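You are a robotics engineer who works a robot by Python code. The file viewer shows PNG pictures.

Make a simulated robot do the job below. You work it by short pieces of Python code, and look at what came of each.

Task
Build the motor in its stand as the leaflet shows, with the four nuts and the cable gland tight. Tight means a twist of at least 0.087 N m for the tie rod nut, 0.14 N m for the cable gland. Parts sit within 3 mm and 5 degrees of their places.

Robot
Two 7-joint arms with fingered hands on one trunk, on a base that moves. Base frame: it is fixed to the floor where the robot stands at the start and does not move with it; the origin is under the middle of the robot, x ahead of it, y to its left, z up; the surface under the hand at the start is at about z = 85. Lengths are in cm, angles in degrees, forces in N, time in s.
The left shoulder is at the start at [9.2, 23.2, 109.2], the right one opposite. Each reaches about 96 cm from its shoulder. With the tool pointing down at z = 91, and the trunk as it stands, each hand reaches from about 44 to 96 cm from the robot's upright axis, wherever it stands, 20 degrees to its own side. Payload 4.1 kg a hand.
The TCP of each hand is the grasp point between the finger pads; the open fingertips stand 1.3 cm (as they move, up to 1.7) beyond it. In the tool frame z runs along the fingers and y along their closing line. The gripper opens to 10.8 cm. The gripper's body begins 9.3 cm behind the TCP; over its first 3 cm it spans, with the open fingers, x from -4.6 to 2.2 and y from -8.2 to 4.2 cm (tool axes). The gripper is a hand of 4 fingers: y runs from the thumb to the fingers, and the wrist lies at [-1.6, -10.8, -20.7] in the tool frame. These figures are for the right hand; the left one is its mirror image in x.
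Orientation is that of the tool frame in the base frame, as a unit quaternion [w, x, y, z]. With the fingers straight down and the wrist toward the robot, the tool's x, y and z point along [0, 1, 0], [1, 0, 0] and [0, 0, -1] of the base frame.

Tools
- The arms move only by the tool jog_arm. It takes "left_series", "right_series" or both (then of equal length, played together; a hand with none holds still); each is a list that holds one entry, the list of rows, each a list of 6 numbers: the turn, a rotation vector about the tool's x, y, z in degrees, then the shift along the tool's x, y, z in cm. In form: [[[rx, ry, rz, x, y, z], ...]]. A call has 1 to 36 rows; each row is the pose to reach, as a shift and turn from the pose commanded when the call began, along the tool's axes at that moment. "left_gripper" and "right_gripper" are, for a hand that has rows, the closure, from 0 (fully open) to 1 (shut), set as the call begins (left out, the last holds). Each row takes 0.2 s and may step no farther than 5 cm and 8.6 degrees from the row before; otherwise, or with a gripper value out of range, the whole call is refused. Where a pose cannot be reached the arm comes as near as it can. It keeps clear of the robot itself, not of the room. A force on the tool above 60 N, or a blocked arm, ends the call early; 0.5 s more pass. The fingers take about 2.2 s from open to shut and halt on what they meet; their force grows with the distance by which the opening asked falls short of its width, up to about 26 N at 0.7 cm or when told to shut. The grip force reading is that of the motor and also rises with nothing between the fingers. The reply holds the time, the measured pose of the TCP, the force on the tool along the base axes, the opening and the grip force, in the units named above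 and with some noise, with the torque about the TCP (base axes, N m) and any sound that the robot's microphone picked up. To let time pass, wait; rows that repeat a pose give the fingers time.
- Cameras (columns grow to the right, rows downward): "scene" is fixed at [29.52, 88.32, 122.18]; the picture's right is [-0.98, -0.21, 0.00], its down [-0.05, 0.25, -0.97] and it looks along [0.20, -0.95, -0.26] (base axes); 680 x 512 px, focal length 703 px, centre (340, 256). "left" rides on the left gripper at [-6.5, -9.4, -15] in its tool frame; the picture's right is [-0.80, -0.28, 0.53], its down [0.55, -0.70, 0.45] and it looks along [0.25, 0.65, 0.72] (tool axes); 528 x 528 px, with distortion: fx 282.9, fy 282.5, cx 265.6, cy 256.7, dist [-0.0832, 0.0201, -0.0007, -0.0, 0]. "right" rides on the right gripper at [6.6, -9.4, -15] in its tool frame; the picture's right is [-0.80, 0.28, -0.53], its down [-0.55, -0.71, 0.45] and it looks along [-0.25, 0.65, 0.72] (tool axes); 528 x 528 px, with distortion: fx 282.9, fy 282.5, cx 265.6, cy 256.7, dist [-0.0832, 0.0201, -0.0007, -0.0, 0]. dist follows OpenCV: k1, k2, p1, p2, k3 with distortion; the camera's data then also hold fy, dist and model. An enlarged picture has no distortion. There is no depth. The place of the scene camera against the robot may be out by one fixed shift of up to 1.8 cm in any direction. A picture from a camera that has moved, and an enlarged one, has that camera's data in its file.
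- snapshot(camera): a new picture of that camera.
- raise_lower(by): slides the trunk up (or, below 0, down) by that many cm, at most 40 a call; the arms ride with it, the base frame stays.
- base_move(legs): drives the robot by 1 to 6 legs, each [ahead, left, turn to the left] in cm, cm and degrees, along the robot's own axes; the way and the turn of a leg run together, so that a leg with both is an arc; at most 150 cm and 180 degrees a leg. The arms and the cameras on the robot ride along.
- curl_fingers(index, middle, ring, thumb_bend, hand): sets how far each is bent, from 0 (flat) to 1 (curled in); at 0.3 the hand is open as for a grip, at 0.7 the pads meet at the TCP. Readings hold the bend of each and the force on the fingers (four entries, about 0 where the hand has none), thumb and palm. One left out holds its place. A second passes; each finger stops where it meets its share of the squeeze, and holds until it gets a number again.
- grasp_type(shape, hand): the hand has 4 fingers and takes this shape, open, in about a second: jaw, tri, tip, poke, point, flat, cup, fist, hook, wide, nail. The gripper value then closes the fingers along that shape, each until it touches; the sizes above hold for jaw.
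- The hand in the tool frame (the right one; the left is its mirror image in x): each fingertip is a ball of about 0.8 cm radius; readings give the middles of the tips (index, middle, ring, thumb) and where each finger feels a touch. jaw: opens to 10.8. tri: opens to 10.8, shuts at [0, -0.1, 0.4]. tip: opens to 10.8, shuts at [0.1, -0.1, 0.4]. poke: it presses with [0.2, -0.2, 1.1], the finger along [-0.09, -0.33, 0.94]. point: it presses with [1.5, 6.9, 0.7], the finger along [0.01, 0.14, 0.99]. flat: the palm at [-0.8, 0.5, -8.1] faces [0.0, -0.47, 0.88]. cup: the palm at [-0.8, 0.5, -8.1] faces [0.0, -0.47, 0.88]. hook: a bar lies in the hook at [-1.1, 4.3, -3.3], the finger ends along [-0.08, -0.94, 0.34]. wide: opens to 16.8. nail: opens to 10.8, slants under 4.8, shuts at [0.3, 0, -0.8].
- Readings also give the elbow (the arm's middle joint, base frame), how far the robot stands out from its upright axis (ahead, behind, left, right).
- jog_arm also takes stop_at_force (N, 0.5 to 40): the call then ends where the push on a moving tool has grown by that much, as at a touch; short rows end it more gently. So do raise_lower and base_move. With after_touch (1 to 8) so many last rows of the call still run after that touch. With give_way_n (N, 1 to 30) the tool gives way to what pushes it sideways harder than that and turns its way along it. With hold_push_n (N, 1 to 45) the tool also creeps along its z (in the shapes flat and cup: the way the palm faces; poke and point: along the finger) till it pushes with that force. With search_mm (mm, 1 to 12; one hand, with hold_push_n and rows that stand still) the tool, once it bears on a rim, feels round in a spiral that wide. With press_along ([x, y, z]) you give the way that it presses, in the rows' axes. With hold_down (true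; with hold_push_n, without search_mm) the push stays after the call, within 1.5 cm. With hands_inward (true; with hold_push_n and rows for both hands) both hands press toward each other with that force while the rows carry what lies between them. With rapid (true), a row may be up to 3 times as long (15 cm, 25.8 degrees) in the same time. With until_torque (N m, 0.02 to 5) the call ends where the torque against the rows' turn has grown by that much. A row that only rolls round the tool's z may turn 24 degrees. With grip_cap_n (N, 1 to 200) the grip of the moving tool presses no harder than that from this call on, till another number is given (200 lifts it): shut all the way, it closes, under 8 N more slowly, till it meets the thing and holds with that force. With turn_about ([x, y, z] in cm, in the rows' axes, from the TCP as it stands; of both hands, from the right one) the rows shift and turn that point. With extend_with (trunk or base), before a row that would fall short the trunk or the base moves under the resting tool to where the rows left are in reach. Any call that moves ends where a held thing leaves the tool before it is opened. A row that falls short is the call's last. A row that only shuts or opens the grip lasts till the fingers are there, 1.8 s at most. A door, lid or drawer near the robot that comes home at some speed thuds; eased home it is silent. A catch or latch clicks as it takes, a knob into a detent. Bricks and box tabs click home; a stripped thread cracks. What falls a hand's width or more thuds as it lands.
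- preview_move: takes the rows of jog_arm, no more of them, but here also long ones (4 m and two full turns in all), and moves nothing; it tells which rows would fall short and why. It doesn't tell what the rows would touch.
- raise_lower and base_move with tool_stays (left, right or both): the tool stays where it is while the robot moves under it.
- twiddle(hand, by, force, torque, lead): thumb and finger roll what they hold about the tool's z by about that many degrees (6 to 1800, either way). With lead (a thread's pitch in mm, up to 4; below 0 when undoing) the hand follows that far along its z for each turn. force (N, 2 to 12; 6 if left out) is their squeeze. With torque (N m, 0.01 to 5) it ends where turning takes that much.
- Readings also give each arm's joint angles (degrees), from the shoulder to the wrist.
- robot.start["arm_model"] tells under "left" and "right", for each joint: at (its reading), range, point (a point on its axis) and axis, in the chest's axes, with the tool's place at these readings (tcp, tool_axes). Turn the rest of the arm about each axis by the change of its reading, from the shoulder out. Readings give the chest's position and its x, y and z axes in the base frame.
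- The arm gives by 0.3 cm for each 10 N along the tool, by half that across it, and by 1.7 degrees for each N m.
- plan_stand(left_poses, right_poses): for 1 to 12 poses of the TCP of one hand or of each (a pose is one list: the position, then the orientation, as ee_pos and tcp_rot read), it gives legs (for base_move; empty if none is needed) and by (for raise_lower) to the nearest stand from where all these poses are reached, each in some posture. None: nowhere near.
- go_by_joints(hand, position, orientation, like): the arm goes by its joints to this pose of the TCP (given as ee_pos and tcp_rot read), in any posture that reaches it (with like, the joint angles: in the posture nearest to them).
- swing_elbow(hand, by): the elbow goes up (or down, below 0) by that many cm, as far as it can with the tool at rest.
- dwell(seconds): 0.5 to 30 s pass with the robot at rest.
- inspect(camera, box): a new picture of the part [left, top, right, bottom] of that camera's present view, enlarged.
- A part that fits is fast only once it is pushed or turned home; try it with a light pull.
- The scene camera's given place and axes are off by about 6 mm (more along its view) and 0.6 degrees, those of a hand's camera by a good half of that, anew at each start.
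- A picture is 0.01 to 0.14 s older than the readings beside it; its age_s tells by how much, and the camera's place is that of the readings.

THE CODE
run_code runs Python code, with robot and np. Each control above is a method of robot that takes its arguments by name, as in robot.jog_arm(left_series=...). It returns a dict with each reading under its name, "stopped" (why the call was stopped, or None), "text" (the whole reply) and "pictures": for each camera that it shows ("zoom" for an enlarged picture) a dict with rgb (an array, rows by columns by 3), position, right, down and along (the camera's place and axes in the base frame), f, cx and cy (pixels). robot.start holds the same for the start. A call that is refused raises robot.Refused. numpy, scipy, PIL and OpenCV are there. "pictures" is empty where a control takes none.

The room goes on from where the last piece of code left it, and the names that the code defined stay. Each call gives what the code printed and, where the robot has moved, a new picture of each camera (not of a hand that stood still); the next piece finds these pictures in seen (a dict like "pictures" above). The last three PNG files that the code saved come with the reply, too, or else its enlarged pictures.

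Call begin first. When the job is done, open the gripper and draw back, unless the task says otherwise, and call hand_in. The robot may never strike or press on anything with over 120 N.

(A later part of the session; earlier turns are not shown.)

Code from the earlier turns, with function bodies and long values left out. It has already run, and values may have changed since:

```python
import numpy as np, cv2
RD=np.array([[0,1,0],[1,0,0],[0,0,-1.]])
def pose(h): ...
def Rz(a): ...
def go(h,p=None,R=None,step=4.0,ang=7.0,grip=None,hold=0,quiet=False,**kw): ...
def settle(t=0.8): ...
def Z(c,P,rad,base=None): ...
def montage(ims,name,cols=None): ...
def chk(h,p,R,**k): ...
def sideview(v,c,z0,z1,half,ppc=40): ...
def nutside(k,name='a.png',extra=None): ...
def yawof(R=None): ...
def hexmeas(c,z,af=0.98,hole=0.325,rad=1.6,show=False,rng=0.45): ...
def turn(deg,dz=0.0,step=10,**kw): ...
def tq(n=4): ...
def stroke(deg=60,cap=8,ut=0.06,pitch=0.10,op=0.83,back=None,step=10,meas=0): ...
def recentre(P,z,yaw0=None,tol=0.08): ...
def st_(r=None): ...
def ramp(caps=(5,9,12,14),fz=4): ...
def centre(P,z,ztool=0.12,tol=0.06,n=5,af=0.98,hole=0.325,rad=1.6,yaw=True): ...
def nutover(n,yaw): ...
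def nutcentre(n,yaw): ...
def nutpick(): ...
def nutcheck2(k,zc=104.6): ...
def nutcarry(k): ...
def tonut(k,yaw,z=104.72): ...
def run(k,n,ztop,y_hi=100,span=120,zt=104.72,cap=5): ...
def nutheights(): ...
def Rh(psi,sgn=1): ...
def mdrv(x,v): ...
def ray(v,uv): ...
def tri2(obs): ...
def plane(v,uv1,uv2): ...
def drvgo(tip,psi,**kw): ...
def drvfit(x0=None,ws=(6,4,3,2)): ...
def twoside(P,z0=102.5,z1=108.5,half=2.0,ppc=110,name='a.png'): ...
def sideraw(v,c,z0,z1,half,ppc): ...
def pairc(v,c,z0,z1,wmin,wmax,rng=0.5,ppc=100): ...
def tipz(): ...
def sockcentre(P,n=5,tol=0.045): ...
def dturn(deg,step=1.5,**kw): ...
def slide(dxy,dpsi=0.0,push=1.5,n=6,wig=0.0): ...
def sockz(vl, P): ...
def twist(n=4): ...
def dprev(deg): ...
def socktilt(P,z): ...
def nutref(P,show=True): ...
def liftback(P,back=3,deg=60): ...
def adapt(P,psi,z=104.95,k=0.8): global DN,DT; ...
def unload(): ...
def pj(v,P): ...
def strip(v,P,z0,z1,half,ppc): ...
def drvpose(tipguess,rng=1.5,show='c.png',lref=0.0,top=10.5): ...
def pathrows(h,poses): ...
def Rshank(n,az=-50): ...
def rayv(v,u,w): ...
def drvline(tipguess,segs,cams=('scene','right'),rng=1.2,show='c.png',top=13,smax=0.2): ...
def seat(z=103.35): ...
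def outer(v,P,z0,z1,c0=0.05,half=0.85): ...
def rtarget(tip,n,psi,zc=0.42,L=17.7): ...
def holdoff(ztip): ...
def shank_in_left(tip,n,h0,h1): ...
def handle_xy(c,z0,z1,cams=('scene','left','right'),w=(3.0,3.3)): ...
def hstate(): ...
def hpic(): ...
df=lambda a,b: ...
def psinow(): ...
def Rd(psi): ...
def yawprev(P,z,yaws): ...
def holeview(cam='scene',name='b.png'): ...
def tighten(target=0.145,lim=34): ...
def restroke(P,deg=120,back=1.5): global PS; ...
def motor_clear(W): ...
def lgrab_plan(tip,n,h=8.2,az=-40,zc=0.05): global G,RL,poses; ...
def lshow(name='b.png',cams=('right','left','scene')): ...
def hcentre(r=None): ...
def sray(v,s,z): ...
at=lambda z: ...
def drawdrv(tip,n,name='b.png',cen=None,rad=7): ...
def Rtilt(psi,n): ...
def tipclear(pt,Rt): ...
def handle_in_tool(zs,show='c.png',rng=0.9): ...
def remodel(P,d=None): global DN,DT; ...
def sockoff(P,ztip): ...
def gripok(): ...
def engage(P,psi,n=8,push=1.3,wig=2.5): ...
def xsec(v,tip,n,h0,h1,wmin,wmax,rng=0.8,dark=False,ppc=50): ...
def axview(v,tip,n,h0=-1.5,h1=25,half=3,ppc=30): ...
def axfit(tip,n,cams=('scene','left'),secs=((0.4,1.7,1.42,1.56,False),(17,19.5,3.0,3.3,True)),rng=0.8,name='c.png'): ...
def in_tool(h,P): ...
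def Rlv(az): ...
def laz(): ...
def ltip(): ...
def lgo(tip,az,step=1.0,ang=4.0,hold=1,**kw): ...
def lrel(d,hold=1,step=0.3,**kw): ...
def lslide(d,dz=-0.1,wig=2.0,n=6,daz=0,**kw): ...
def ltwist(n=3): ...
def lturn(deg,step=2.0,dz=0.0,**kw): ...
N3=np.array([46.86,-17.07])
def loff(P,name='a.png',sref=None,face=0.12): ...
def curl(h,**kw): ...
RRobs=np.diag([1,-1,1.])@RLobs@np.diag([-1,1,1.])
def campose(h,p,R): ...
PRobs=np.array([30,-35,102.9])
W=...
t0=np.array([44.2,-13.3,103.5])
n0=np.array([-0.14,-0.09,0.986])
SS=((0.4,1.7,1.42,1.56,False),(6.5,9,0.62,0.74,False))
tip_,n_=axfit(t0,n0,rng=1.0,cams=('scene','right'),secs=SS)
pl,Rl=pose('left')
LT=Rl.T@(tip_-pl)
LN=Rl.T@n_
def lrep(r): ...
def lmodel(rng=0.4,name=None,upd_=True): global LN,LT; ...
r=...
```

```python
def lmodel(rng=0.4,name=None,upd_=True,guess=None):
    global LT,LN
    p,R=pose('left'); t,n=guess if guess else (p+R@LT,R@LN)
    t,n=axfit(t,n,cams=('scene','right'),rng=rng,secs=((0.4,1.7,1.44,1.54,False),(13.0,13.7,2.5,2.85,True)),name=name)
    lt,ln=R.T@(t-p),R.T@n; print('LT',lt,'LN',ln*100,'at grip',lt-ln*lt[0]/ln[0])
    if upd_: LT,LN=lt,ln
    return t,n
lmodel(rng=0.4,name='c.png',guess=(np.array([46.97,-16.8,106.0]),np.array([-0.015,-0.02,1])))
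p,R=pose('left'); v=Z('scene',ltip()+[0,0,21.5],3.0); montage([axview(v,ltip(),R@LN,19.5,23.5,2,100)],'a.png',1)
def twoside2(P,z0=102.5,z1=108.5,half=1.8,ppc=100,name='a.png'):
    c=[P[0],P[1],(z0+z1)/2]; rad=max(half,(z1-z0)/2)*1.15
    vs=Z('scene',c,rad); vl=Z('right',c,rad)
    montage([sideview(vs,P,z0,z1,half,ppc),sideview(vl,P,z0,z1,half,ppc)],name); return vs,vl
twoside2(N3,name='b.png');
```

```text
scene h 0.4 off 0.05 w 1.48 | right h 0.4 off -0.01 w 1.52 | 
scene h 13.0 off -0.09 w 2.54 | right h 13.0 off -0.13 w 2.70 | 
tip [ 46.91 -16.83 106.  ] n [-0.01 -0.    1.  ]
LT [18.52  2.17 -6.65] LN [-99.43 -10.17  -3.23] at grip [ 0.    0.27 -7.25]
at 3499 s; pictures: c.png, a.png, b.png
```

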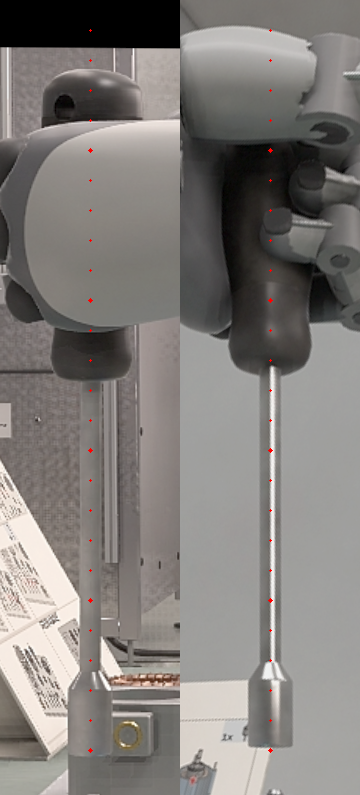

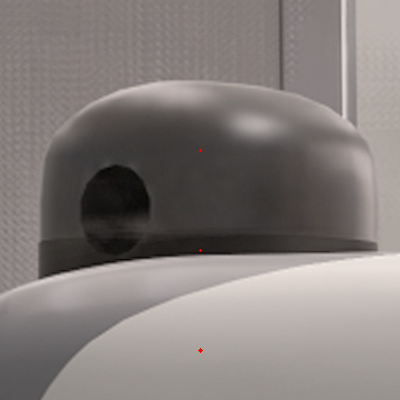

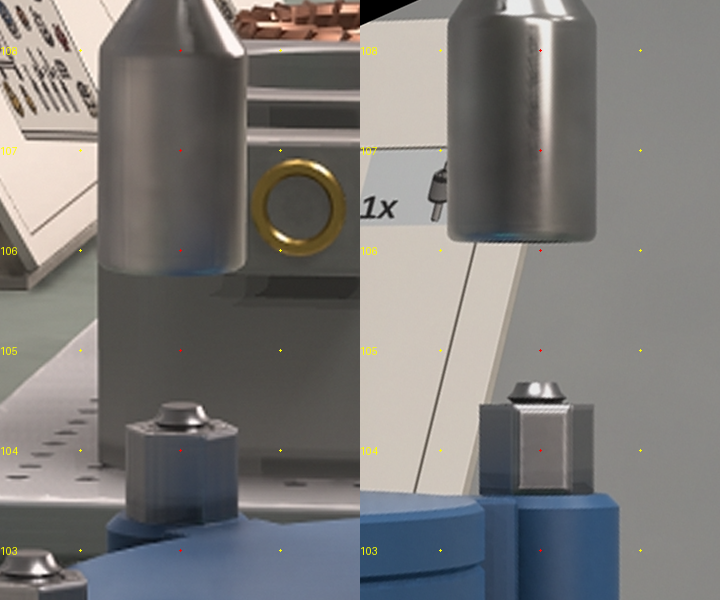

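```python
LT=LT-LN*0.13
def loff2(P,name='a.png',sref=None,rref=None):
    z=ltip()[2]; vs,vr=twoside2(P,102.5,108,name=name)
    s,w,e1=pairc(vs,P,z+0.15,z+1.9,1.44,1.49,rng=0.5)
    s2,w2,e2=pairc(vr,P,z+0.5,z+2.1,1.45,1.52,rng=0.6)
    a,wa=(sref,0) if sref is not None else pairc(vs,P,103.5,104.05,1.06,1.17,rng=0.3)[:2]
    b,wb=(rref,0) if rref is not None else pairc(vr,P,103.68,104.25,1.06,1.17,rng=0.35)[:2]
    d=np.linalg.solve([e1[:2],e2[:2]],[s-a,s2-b]); print('scene %.2f-%.2f right %.2f(%.2f)-%.2f (%.2f)'%(s,a,s2,w2,b,wb),'d',d,'tipz %.2f'%z); return d
r=lgo([N3[0],N3[1],105.4],-68.9,step=0.3,ang=2,hold=1)
d=loff2(N3,sref=0.01)
lrel(np.r_[-d*0.9,-0.4],hold=1); d=loff2(N3,sref=0.01)
lrel(np.r_[-d*0.8,-0.4],hold=1); d=loff2(N3,sref=0.01)
```

```text
az -68.8 tip [ 46.94 -17.4  105.53] F [0.4, 1.0, -1.3] T [-0.06, -0.01, 0.02] ff [13.9, 2.1, 6.7, 0.2, 0.0, 20.6] bend [0.99, 0.98, 1.0] None  
scene 0.06-0.01 right 0.13(1.46)--0.03 (1.10) d [-0.02 -0.19] tipz 105.53
az -68.9 tip [ 47.06 -17.28 104.96] F [0.6, 0.3, -1.6] T [-0.09, 0.0, 0.02] ff [13.8, 2.3, 6.8, 0.0, 0.0, 20.6] bend [0.99, 0.98, 1.0] None  
scene -0.14-0.01 right 0.16(1.45)--0.03 (1.10) d [ 0.17 -0.13] tipz 104.96
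az -68.9 tip [ 46.85 -17.06 104.62] F [-0.5, -0.1, -1.2] T [-0.04, -0.03, 0.0] ff [13.9, 2.2, 6.7, 0.0, 0.1, 20.6] bend [0.99, 0.98, 1.0] None  
scene 0.05-0.01 right -0.12(1.45)--0.03 (1.10) d [-0.06  0.07] tipz 104.62
at 3502 s; pictures: scene, left, a.png
```

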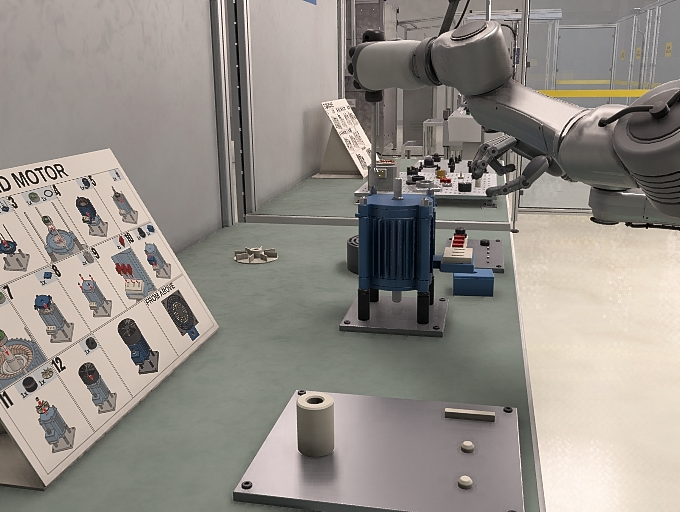

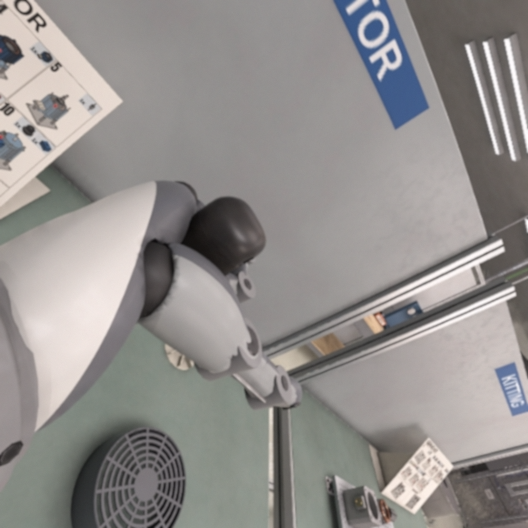

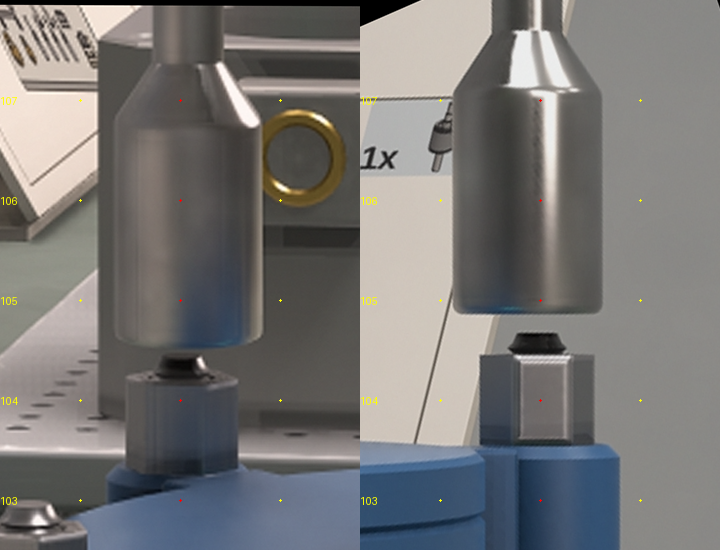

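```python
lrel([0.04,-0.04,-0.2],hold=1); d=loff2(N3,sref=0.01)
lrel(np.r_[-d*0.5,-0.85],step=0.12,hold=0,stop_at_force=2.0); d=loff2(N3,sref=0.01,rref=-0.03)
```

```text
az -68.9 tip [ 46.94 -17.03 104.6 ] F [-0.8, 0.5, -1.4] T [-0.08, -0.08, 0.03] ff [13.9, 2.1, 6.7, 0.0, 0.0, 20.6] bend [0.99, 0.98, 1.0] None  
scene -0.10-0.01 right -0.05(1.45)--0.02 (1.10) d [0.1  0.08] tipz 104.60
az -68.9 tip [ 46.77 -17.1  103.82] F [0.5, -0.2, -1.0] T [-0.1, -0.06, -0.02] ff [13.9, 2.2, 7.1, 0.0, 0.0, 20.7] bend [0.99, 0.98, 1.0] None  
scene -0.01-0.01 right -0.03(1.45)--0.03 (0.00) d [0.01 0.01] tipz 103.82
at 3505 s; pictures: scene, left, a.png
```

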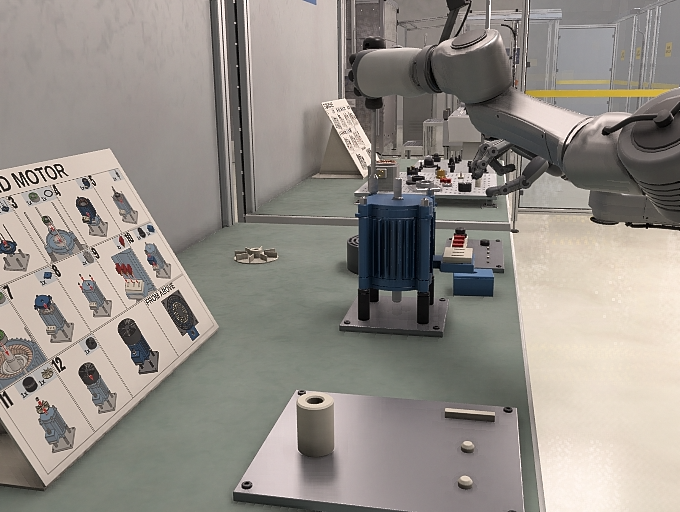

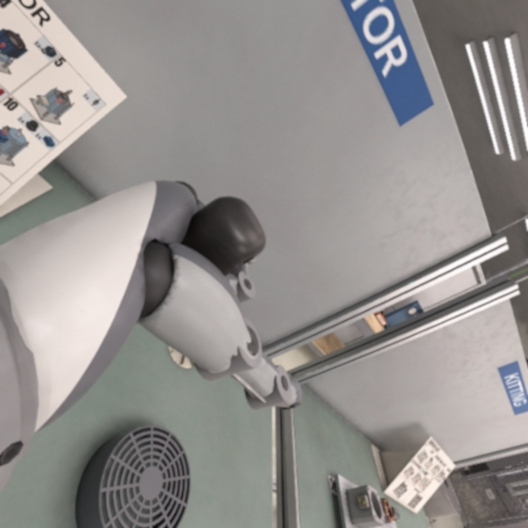

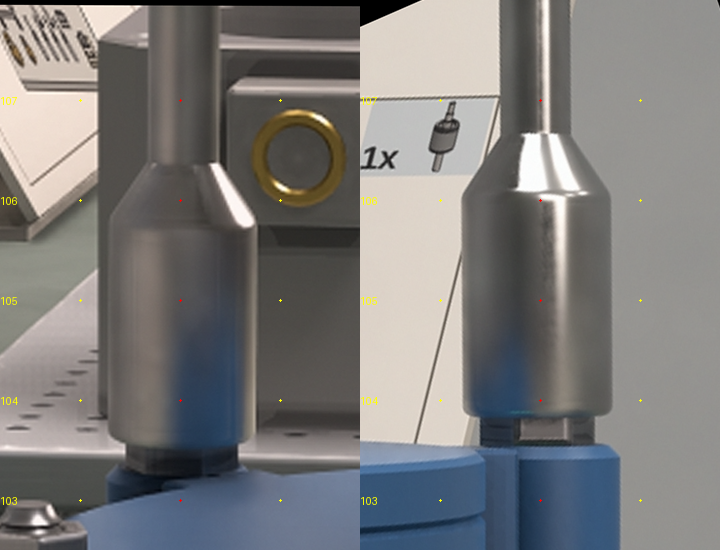

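```python
print(ltwist(4))
def nutface(P):
    v=Z('right',[P[0],P[1],103.8],1.3); return sideview(v,P,103.3,104.3,0.9,200)
ims=[nutface(N3)]
for i in range(5):
    r=lturn(3,step=1.0); t,F,T=ltwist(4); print('   twist %.3f'%t,F,T); ims.append(nutface(N3))
    if t>0.13 or np.linalg.norm(F[:2])>2.5: break
montage(ims,'a.png',3)
```

```text
(-0.014252920958556946, array([ 0.08,  0.11, -1.09]), array([-0.07, -0.05, -0.02]))
az -71.8 tip [ 46.77 -17.15 103.74] F [-0.2, 0.3, -1.7] T [-0.14, -0.05, 0.1] ff [13.4, 2.2, 7.1, 0.0, 0.0, 20.3] bend [0.99, 0.98, 1.0] None  
   twist 0.099 [ 0.53 -0.3  -1.53] [-0.13 -0.04  0.07]
az -74.7 tip [ 46.91 -17.21 103.7 ] F [1.5, 0.1, -2.7] T [-0.11, -0.02, 0.1] ff [13.0, 2.2, 7.2, 0.0, 0.1, 19.9] bend [0.99, 0.98, 1.0] None  
   twist 0.175 [ 0.47 -0.06 -1.09] [-0.07 -0.03  0.14]
at 3513 s; pictures: scene, left, a.png
```

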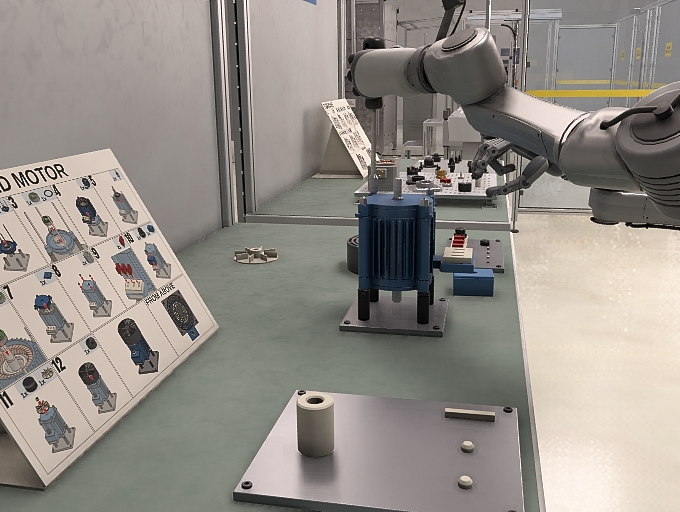

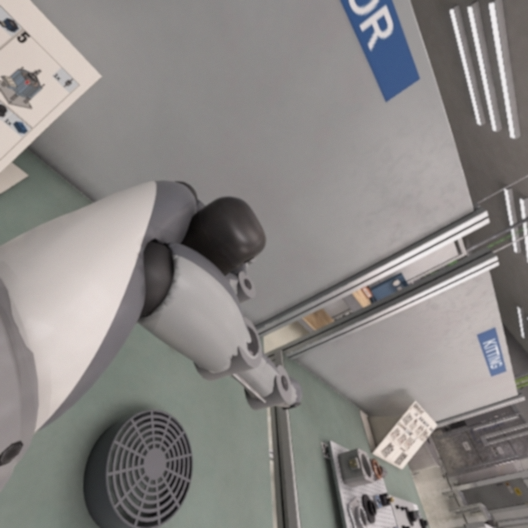

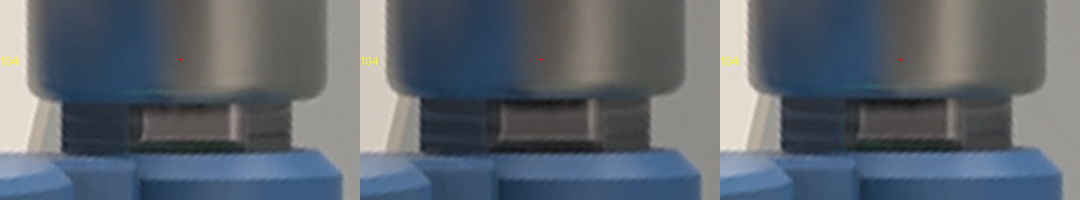

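```python
r=lturn(-5.5,step=1.4); print(ltwist(2))
r=lrel([0,0,1.4],step=0.2,hold=0,stop_at_force=6)
N1=np.array([38.1,-8.41])
if ltip()[2]>104.7:
    r=lgo([N3[0],N3[1],108.2],-68,step=0.8,ang=3,hold=0)
    r=lgo([N1[0],N1[1],108.2],-46.4,step=1.0,ang=3,hold=0)
    r=lgo([N1[0],N1[1],105.5],-46.4,step=0.6,ang=3,hold=0)
    C,al=campose('right',*pose('right')); R2=Rz(17)@RRobs; P2_=C+[0,4,0]-R2@np.array([6.55,-9.4,-15]); print(P2_); chk('right',P2_,R2)
    r=go('right',P2_,R2,step=2,ang=4,hold=2)
    d=loff2(N1)
```

```text
az -69.1 tip [ 46.8  -17.06 103.73] F [-0.2, 0.2, -0.6] T [-0.12, 0.05, 0.0] ff [13.6, 2.3, 7.4, 0.0, 0.1, 20.7] bend [0.99, 0.98, 1.0] None  
(-0.02032118402724087, array([-0.1 , -0.78, -1.25]), array([-0.12, -0.03,  0.01]))
az -69.0 tip [ 46.9  -17.05 105.09] F [0.0, 0.0, -1.3] T [-0.03, 0.0, -0.03] ff [13.8, 2.2, 7.1, 0.1, 0.1, 20.6] bend [0.99, 0.98, 1.0] None  
az -68.7 tip [ 46.92 -17.21 108.07] F [0.3, 0.7, -0.1] T [-0.1, -0.04, 0.02] ff [13.9, 2.2, 7.1, 0.0, 0.0, 20.5] bend [0.99, 0.98, 1.0] None  
az -46.1 tip [ 37.89  -8.39 108.28] F [-0.3, 0.6, -1.1] T [-0.05, -0.04, 0.01] ff [14.1, 2.1, 7.0, 0.1, 0.0, 20.5] bend [0.99, 0.98, 1.0] None  
az -46.5 tip [ 38.01  -8.33 105.45] F [-0.4, 0.6, -0.9] T [-0.08, -0.05, 0.02] ff [14.1, 2.1, 7.0, 0.0, 0.0, 20.5] bend [0.99, 0.98, 1.0] None  
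[ 29.9  -25.4  102.89]
chk [ 29.9  -25.4  102.89] q [ -5.  23. -14. 100. -59.  16.  94.] e0.00 m44 minz 95.4 elbow [-21. -46. 102.]
right p [ 29.85 -25.33 103.28] z [ 0.63  0.54 -0.55] y [0.59 0.13 0.8 ] F [-0.5, 0.6, 0.6] T [0.0, -0.01, 0.01] w 2.29 gf 0.1 ff [0.0, 0.0, 0.0, 0.0, 0.0, 0.0] stop: None
scene 0.01--0.02 right -0.32(1.50)-0.34 (1.17) d [-0.1   0.75] tipz 105.60
at 3524 s; pictures: scene, right, left, a.png
```

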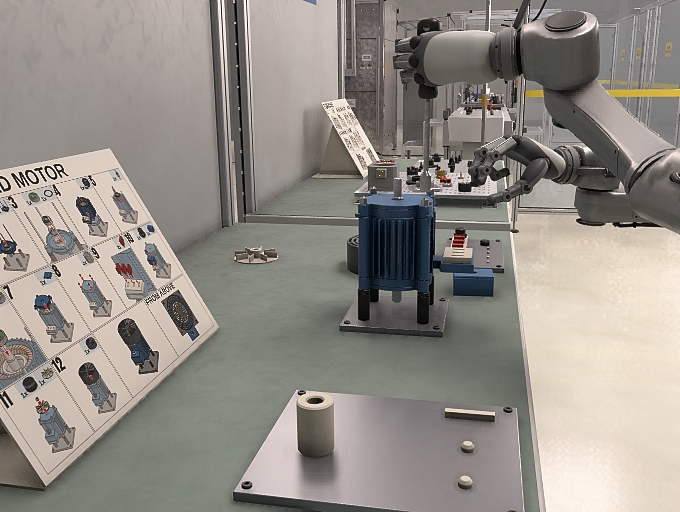

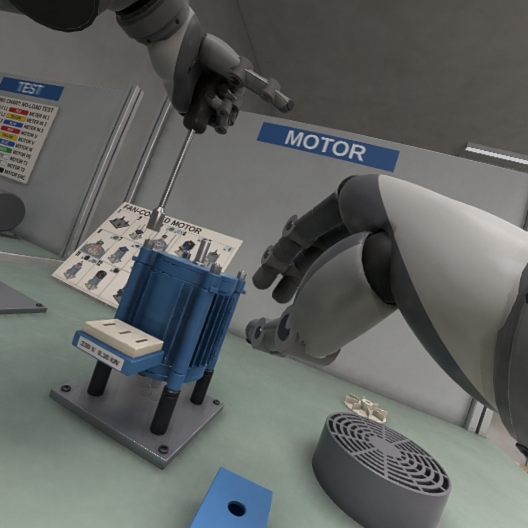

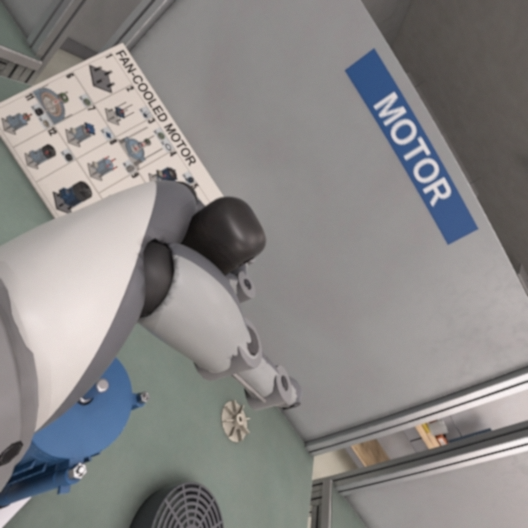

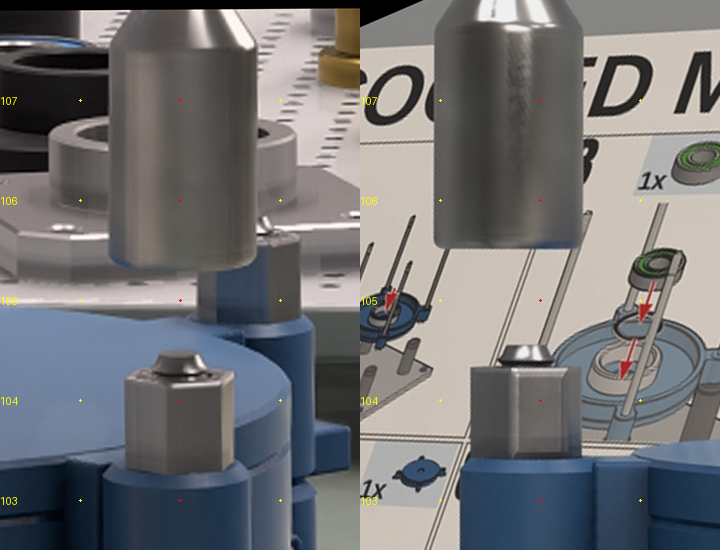

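```python
r=lturn(3,step=1.5)
def approach(P,sref,rref,zend=104.5):
    for i in range(6):
        d=loff2(P,sref=sref,rref=rref); z=ltip()[2]
        if z<zend+0.12: break
        lrel(np.r_[-np.clip(d,-0.4,0.4)*0.8,max(-0.38,zend-z)],hold=1)
    return d
d=approach(N1,-0.01,-0.135)
```

```text
az -49.4 tip [ 38.11  -8.14 105.53] F [0.8, -0.2, -0.8] T [-0.06, -0.06, 0.0] ff [14.1, 2.1, 7.0, 0.0, 0.1, 20.5] bend [0.99, 0.98, 1.0] None  
scene -0.12--0.01 right -0.30(1.49)--0.14 (0.00) d [0.09 0.28] tipz 105.53
az -49.4 tip [ 38.05  -8.62 105.18] F [-0.5, -0.1, -0.5] T [-0.04, -0.06, 0.0] ff [14.1, 2.1, 7.0, 0.1, 0.0, 20.5] bend [0.99, 0.98, 1.0] None  
scene 0.03--0.01 right -0.00(1.51)--0.14 (0.00) d [-0.03 -0.18] tipz 105.18
az -49.3 tip [ 38.09  -8.46 104.62] F [0.4, -0.4, -1.7] T [-0.05, -0.02, -0.02] ff [14.1, 2.1, 7.0, 0.0, 0.1, 20.5] bend [0.99, 0.98, 1.0] None  
scene -0.02--0.01 right -0.18(1.48)--0.14 (0.00) d [0.   0.06] tipz 104.62
az -49.4 tip [ 38.06  -8.5  104.62] F [-0.6, 0.2, -1.3] T [-0.04, -0.06, 0.0] ff [14.1, 2.2, 7.1, 0.1, 0.1, 20.5] bend [0.99, 0.98, 1.0] None  
scene -0.01--0.01 right -0.15(1.48)--0.14 (0.00) d [-0.01  0.01] tipz 104.62
at 3527 s; pictures: scene, left, a.png
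```

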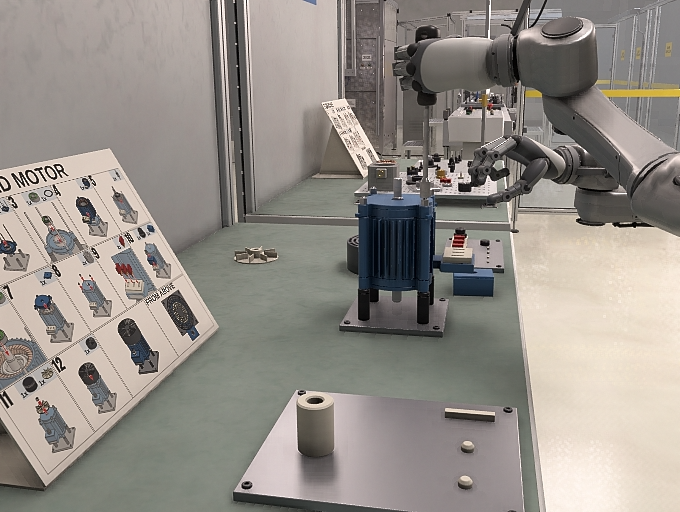

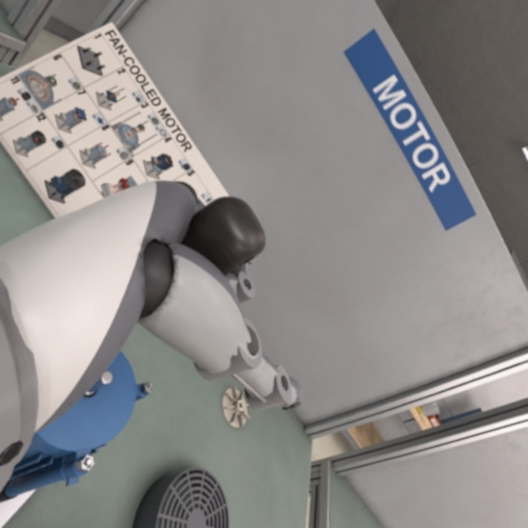

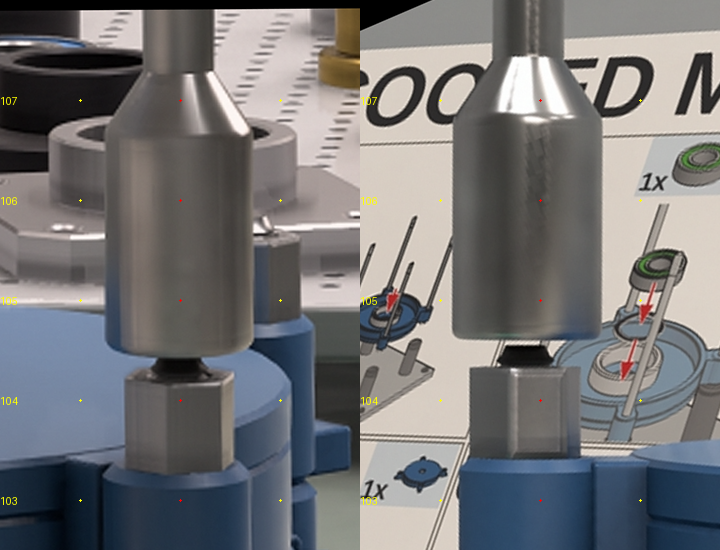

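```python
lrel([0,0,-0.9],step=0.12,hold=0,stop_at_force=2.0); d=loff2(N1,sref=-0.01,rref=-0.135)
```

```text
az -49.4 tip [ 38.15  -8.49 104.33] F [0.1, 0.0, -0.5] T [0.02, 0.03, 0.03] ff [14.1, 2.1, 6.7, 0.1, 0.0, 20.3] bend [0.99, 0.98, 1.0] stopped in row 6 (left hand): the force on the tool changed by as much as was asked; the commanded pose now lies on the row's line, as far along as the tool got  
scene -0.03--0.01 right -0.01(1.48)--0.14 (0.00) d [ 0.04 -0.13] tipz 104.33
at 3529 s; pictures: scene, left, a.png
```

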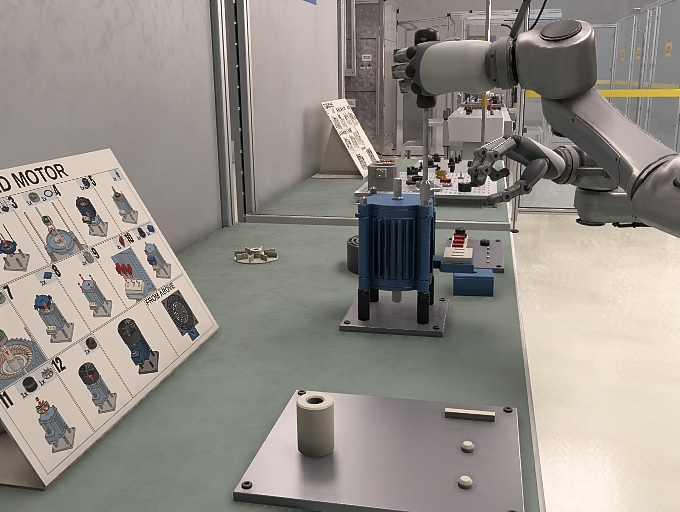

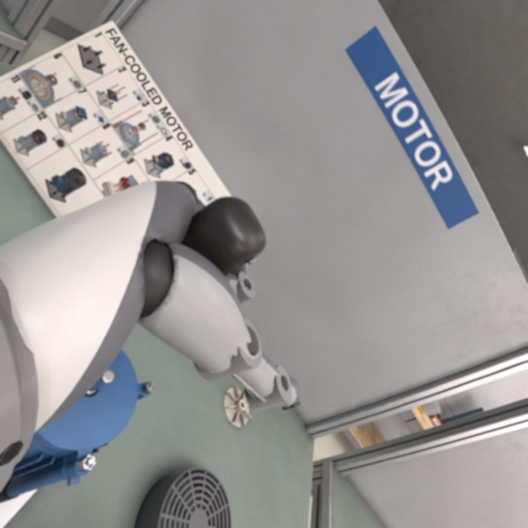

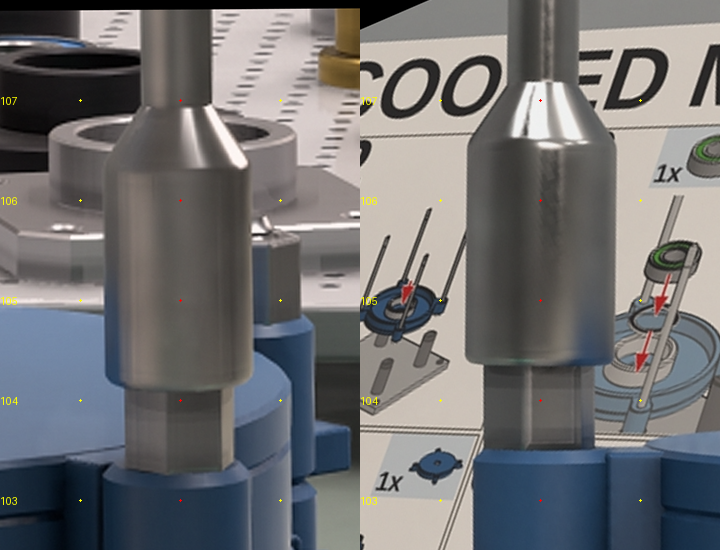

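```python
lslide([0,0],dz=-0.2,wig=2.5,n=6); twoside2(N1,102.5,108);
```

```text
az -49.6 tip [ 37.82  -8.43 104.29] F [0.0, -0.5, 5.3] T [0.24, 0.2, 0.01] ff [14.0, 2.3, 7.4, 0.0, 0.1, 20.9] bend [0.99, 0.98, 1.0] None
at 3531 s; pictures: scene, a.png
```

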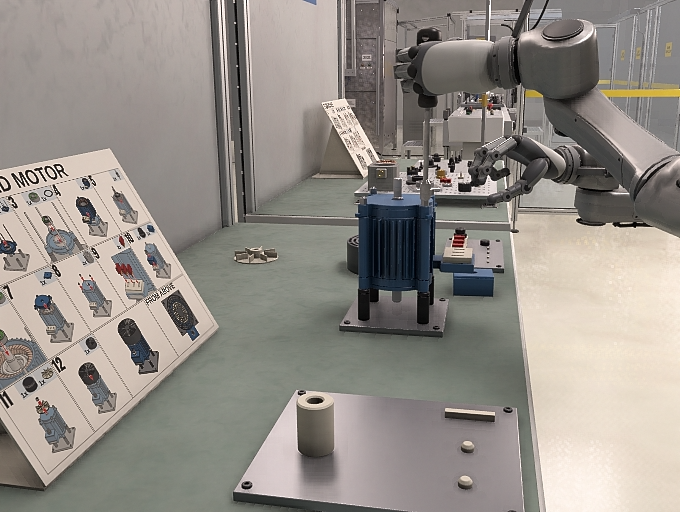

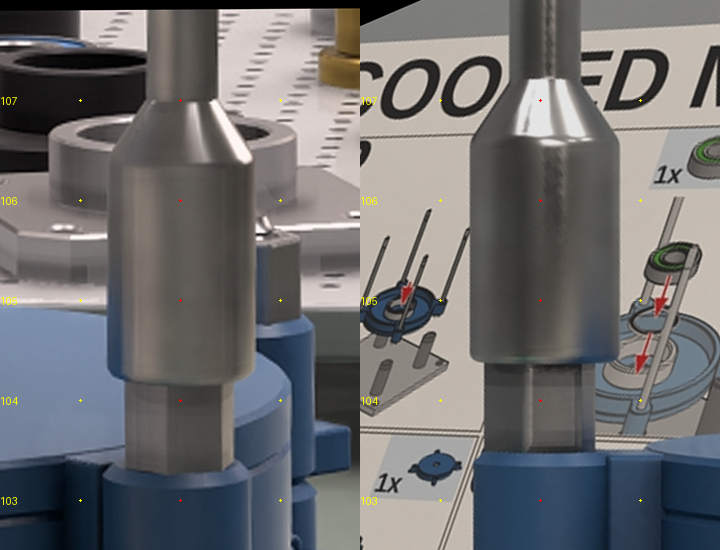

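```python
def loff2(P,name='a.png',sref=None,rref=None):
    z=ltip()[2]; vs,vr=twoside2(P,102.5,108,name=name)
    s,w,e1=pairc(vs,P,z+0.15,z+1.9,1.44,1.49,rng=0.5)
    s2,w2,e2=pairc(vr,P,z+0.5,z+2.1,1.45,1.52,rng=0.6)
    a,wa=(sref,0) if sref is not None else pairc(vs,P,103.5,104.05,1.06,1.17,rng=0.3)[:2]
    b,wb=pairc(vr,P,103.6,104.2,1.06,1.13,rng=0.18)[:2]
    d=np.linalg.solve([e1[:2],e2[:2]],[s-a,s2-b]); print('scene %.2f-%.2f right %.2f(%.2f)-%.2f (%.2f)'%(s,a,s2,w2,b,wb),'d',d,'tipz %.2f'%z); return d
lrel([0.02,0.06,0.9],step=0.3,hold=0)
d=approach(N1,-0.01,None)
lrel(np.r_[-d*0.6,-0.9],step=0.12,hold=0,stop_at_force=5.0); d=loff2(N1,sref=-0.01)
```

```text
az -49.6 tip [ 37.93  -8.48 105.08] F [-0.3, -0.1, -0.9] T [-0.05, -0.05, -0.01] ff [14.2, 2.2, 7.3, 0.0, 0.0, 20.7] bend [0.99, 0.98, 1.0] None  
scene -0.04--0.01 right 0.02(1.52)--0.00 (1.10) d [ 0.03 -0.01] tipz 105.08
az -49.6 tip [ 38.01  -8.39 104.65] F [0.8, 0.3, -1.2] T [-0.07, -0.04, 0.02] ff [14.2, 2.2, 7.3, 0.1, 0.0, 20.6] bend [0.99, 0.98, 1.0] None  
scene -0.04--0.01 right -0.03(1.50)--0.00 (1.10) d [0.03 0.05] tipz 104.65
az -49.6 tip [ 37.98  -8.43 104.49] F [0.2, 0.4, -1.4] T [-0.06, -0.05, 0.0] ff [14.2, 2.2, 7.3, 0.1, 0.0, 20.6] bend [0.99, 0.98, 1.0] None  
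scene 0.02--0.01 right -0.01(1.48)--0.00 (1.10) d [-0.03 -0.02] tipz 104.49
az -49.4 tip [ 37.98  -8.4  104.31] F [0.0, 1.0, -0.7] T [-0.08, -0.03, 0.02] ff [14.2, 2.3, 7.6, 0.1, 0.0, 20.8] bend [0.99, 0.98, 1.0] stopped in row 4 (left hand): the force on the tool changed by as much as was asked; the commanded pose now lies on the row's line, as far along as the tool got  
scene -0.02--0.01 right -0.17(1.48)--0.15 (1.09) d [0.   0.03] tipz 104.31
at 3535 s; pictures: scene, a.png
```

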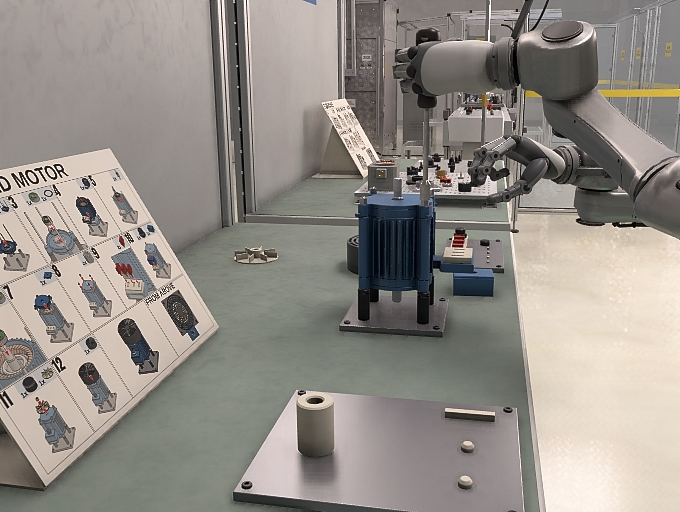

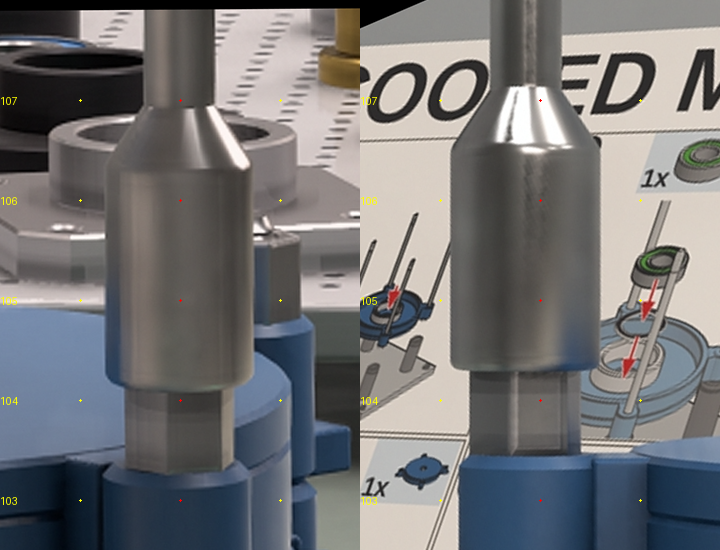

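```python
r=lturn(-3,step=0.75,dz=-0.06); d=loff2(N1,sref=-0.01)
lrel(np.r_[-d*0.6,-0.6],step=0.1,hold=0,stop_at_force=4.0); d=loff2(N1,sref=-0.01)
```

```text
az -46.5 tip [ 37.97  -8.37 104.15] F [-0.3, -0.7, -1.0] T [-0.1, -0.04, 0.03] ff [14.1, 2.3, 7.7, 0.1, 0.1, 20.9] bend [0.99, 0.98, 1.0] None  
scene 0.00--0.01 right -0.15(1.48)--0.13 (1.08) d [-0.01  0.01] tipz 104.15
az -46.7 tip [ 37.91  -8.51 103.7 ] F [1.2, 1.1, 0.3] T [0.05, -0.05, -0.04] ff [14.5, 2.2, 7.5, 0.1, 0.0, 20.3] bend [0.99, 0.98, 1.0] None  
scene 0.01--0.01 right -0.14(1.47)-0.07 (1.06) d [-0.04  0.23] tipz 103.70
at 3538 s; pictures: scene, left, a.png
```

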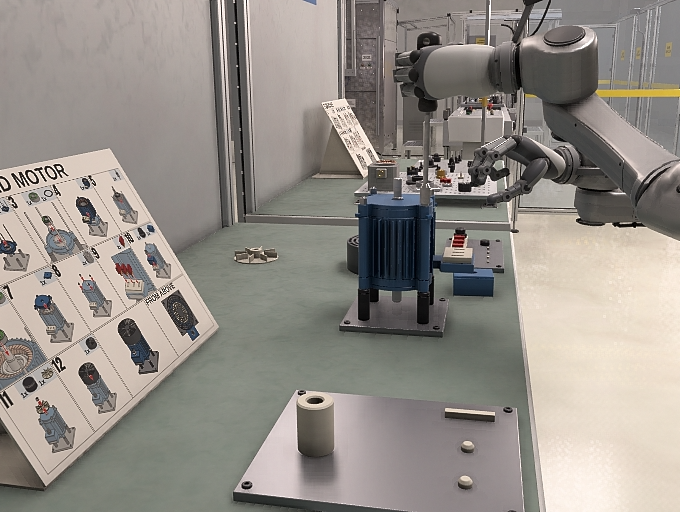

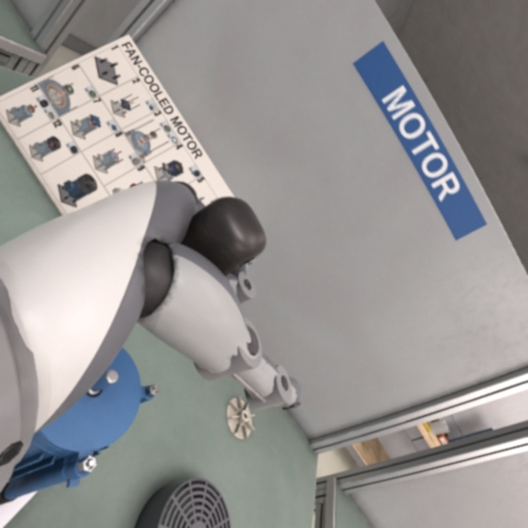

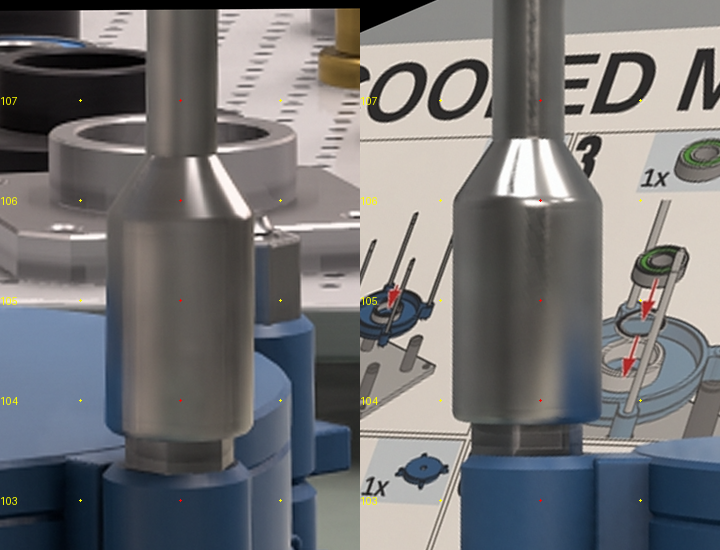

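```python
print(ltwist(3))
ims=[nutface(N1)]
for i in range(7):
    r=lturn(2.2,step=1.1); t,F,T=ltwist(4); print('   twist %.3f'%t,F,T); ims.append(nutface(N1))
    if t>0.125 or np.linalg.norm(F[:2])>2.5: break
montage(ims,'a.png',4)
```

```text
(0.011839452721628575, array([ 0.26,  0.64, -0.47]), array([ 0.04, -0.06, -0.03]))
az -48.8 tip [ 37.98  -8.59 103.73] F [-0.4, 1.0, 4.6] T [0.27, 0.13, 0.0] ff [13.7, 2.1, 7.8, 0.0, 0.0, 20.1] bend [0.99, 0.98, 1.0] None  
   twist 0.089 [0.43 0.48 3.14] [0.23 0.11 0.04]
az -50.7 tip [ 37.89  -8.5  103.83] F [0.4, 0.1, 1.3] T [0.18, 0.05, 0.08] ff [13.4, 2.2, 7.9, 0.1, 0.0, 20.1] bend [0.99, 0.98, 1.0] None  
   twist 0.093 [0.29 0.25 2.66] [0.18 0.08 0.07]
az -53.0 tip [ 37.95  -8.48 103.64] F [-0.3, 0.3, 1.0] T [0.13, 0.02, 0.06] ff [13.3, 2.2, 7.8, 0.0, 0.1, 19.9] bend [0.99, 0.98, 1.0] None  
   twist 0.098 [0.25 0.67 0.99] [0.11 0.02 0.06]
az -55.2 tip [ 37.93  -8.42 103.68] F [0.0, 0.1, 1.0] T [0.11, 0.03, 0.09] ff [12.9, 2.2, 8.0, 0.0, 0.0, 19.6] bend [0.99, 0.98, 1.0] None  
   twist 0.130 [ 0.23 -0.05  1.47] [0.09 0.05 0.12]
at 3551 s; pictures: scene, left, a.png
```

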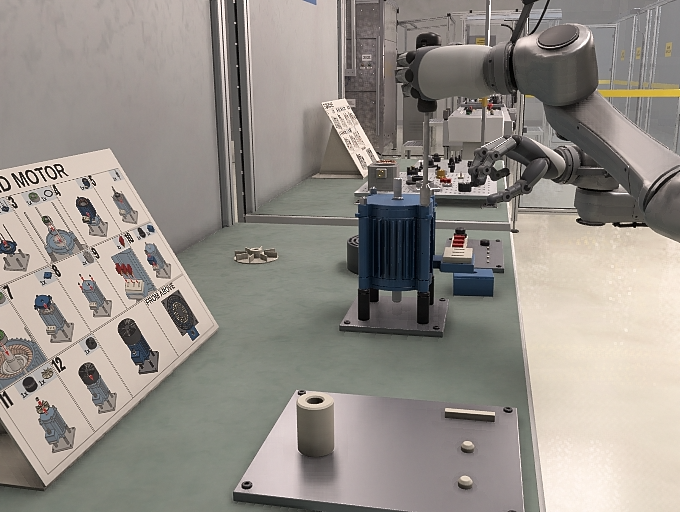

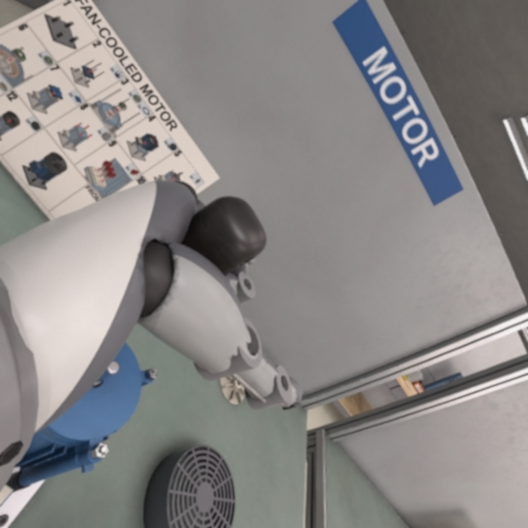

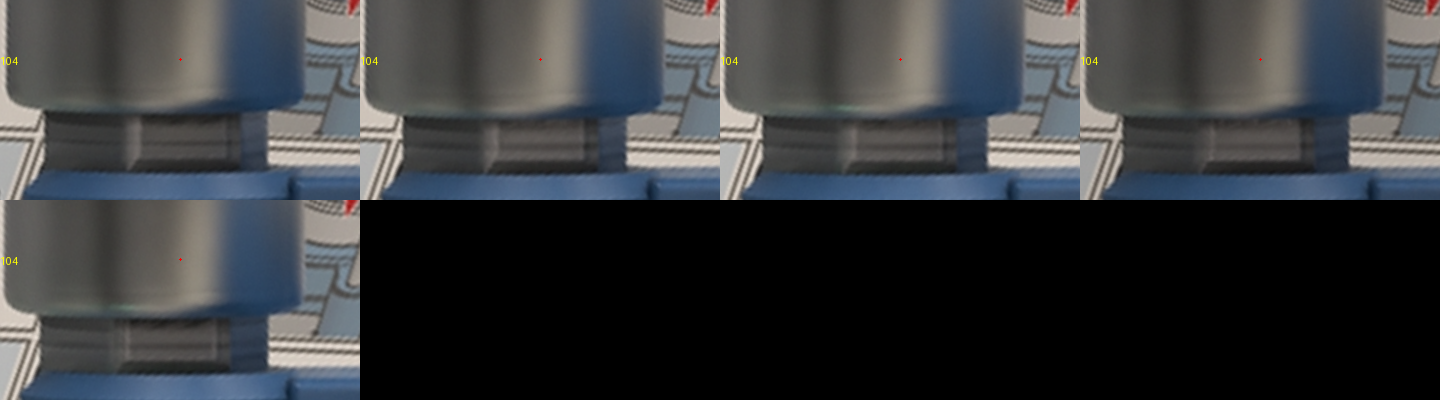

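```python
ims=[nutface(N1)]
for i in range(7):
    r=lturn(6,step=1.5); t,F,T=ltwist(5); print('   twist %.3f'%t,F,T); ims.append(nutface(N1))
    if t>0.148 or np.linalg.norm(F[:2])>2.5: break
montage(ims,'a.png',4)
```

```text
az -61.3 tip [ 38.1   -8.41 103.72] F [0.1, 0.7, 0.1] T [-0.05, 0.01, 0.1] ff [12.8, 2.3, 7.9, 0.0, 0.1, 19.7] bend [0.99, 0.98, 1.0] None  
   twist 0.103 [-0.19 -0.26 -0.23] [-0.03  0.01  0.12]
az -66.8 tip [ 38.02  -8.53 103.72] F [0.5, 0.4, 1.5] T [0.03, 0.0, 0.12] ff [12.7, 2.2, 7.8, 0.0, 0.0, 19.7] bend [0.99, 0.98, 1.0] None  
   twist 0.114 [-0.1   0.43  1.12] [0.08 0.03 0.11]
az -73.3 tip [ 38.14  -8.45 103.7 ] F [1.0, -0.3, -4.2] T [-0.21, -0.06, 0.12] ff [12.7, 2.4, 8.2, 0.1, 0.0, 19.1] bend [0.99, 0.98, 1.0] None  
   twist 0.157 [ 0.32  0.12 -3.26] [-0.23 -0.08  0.13]
at 3562 s; pictures: scene, left, a.png
```

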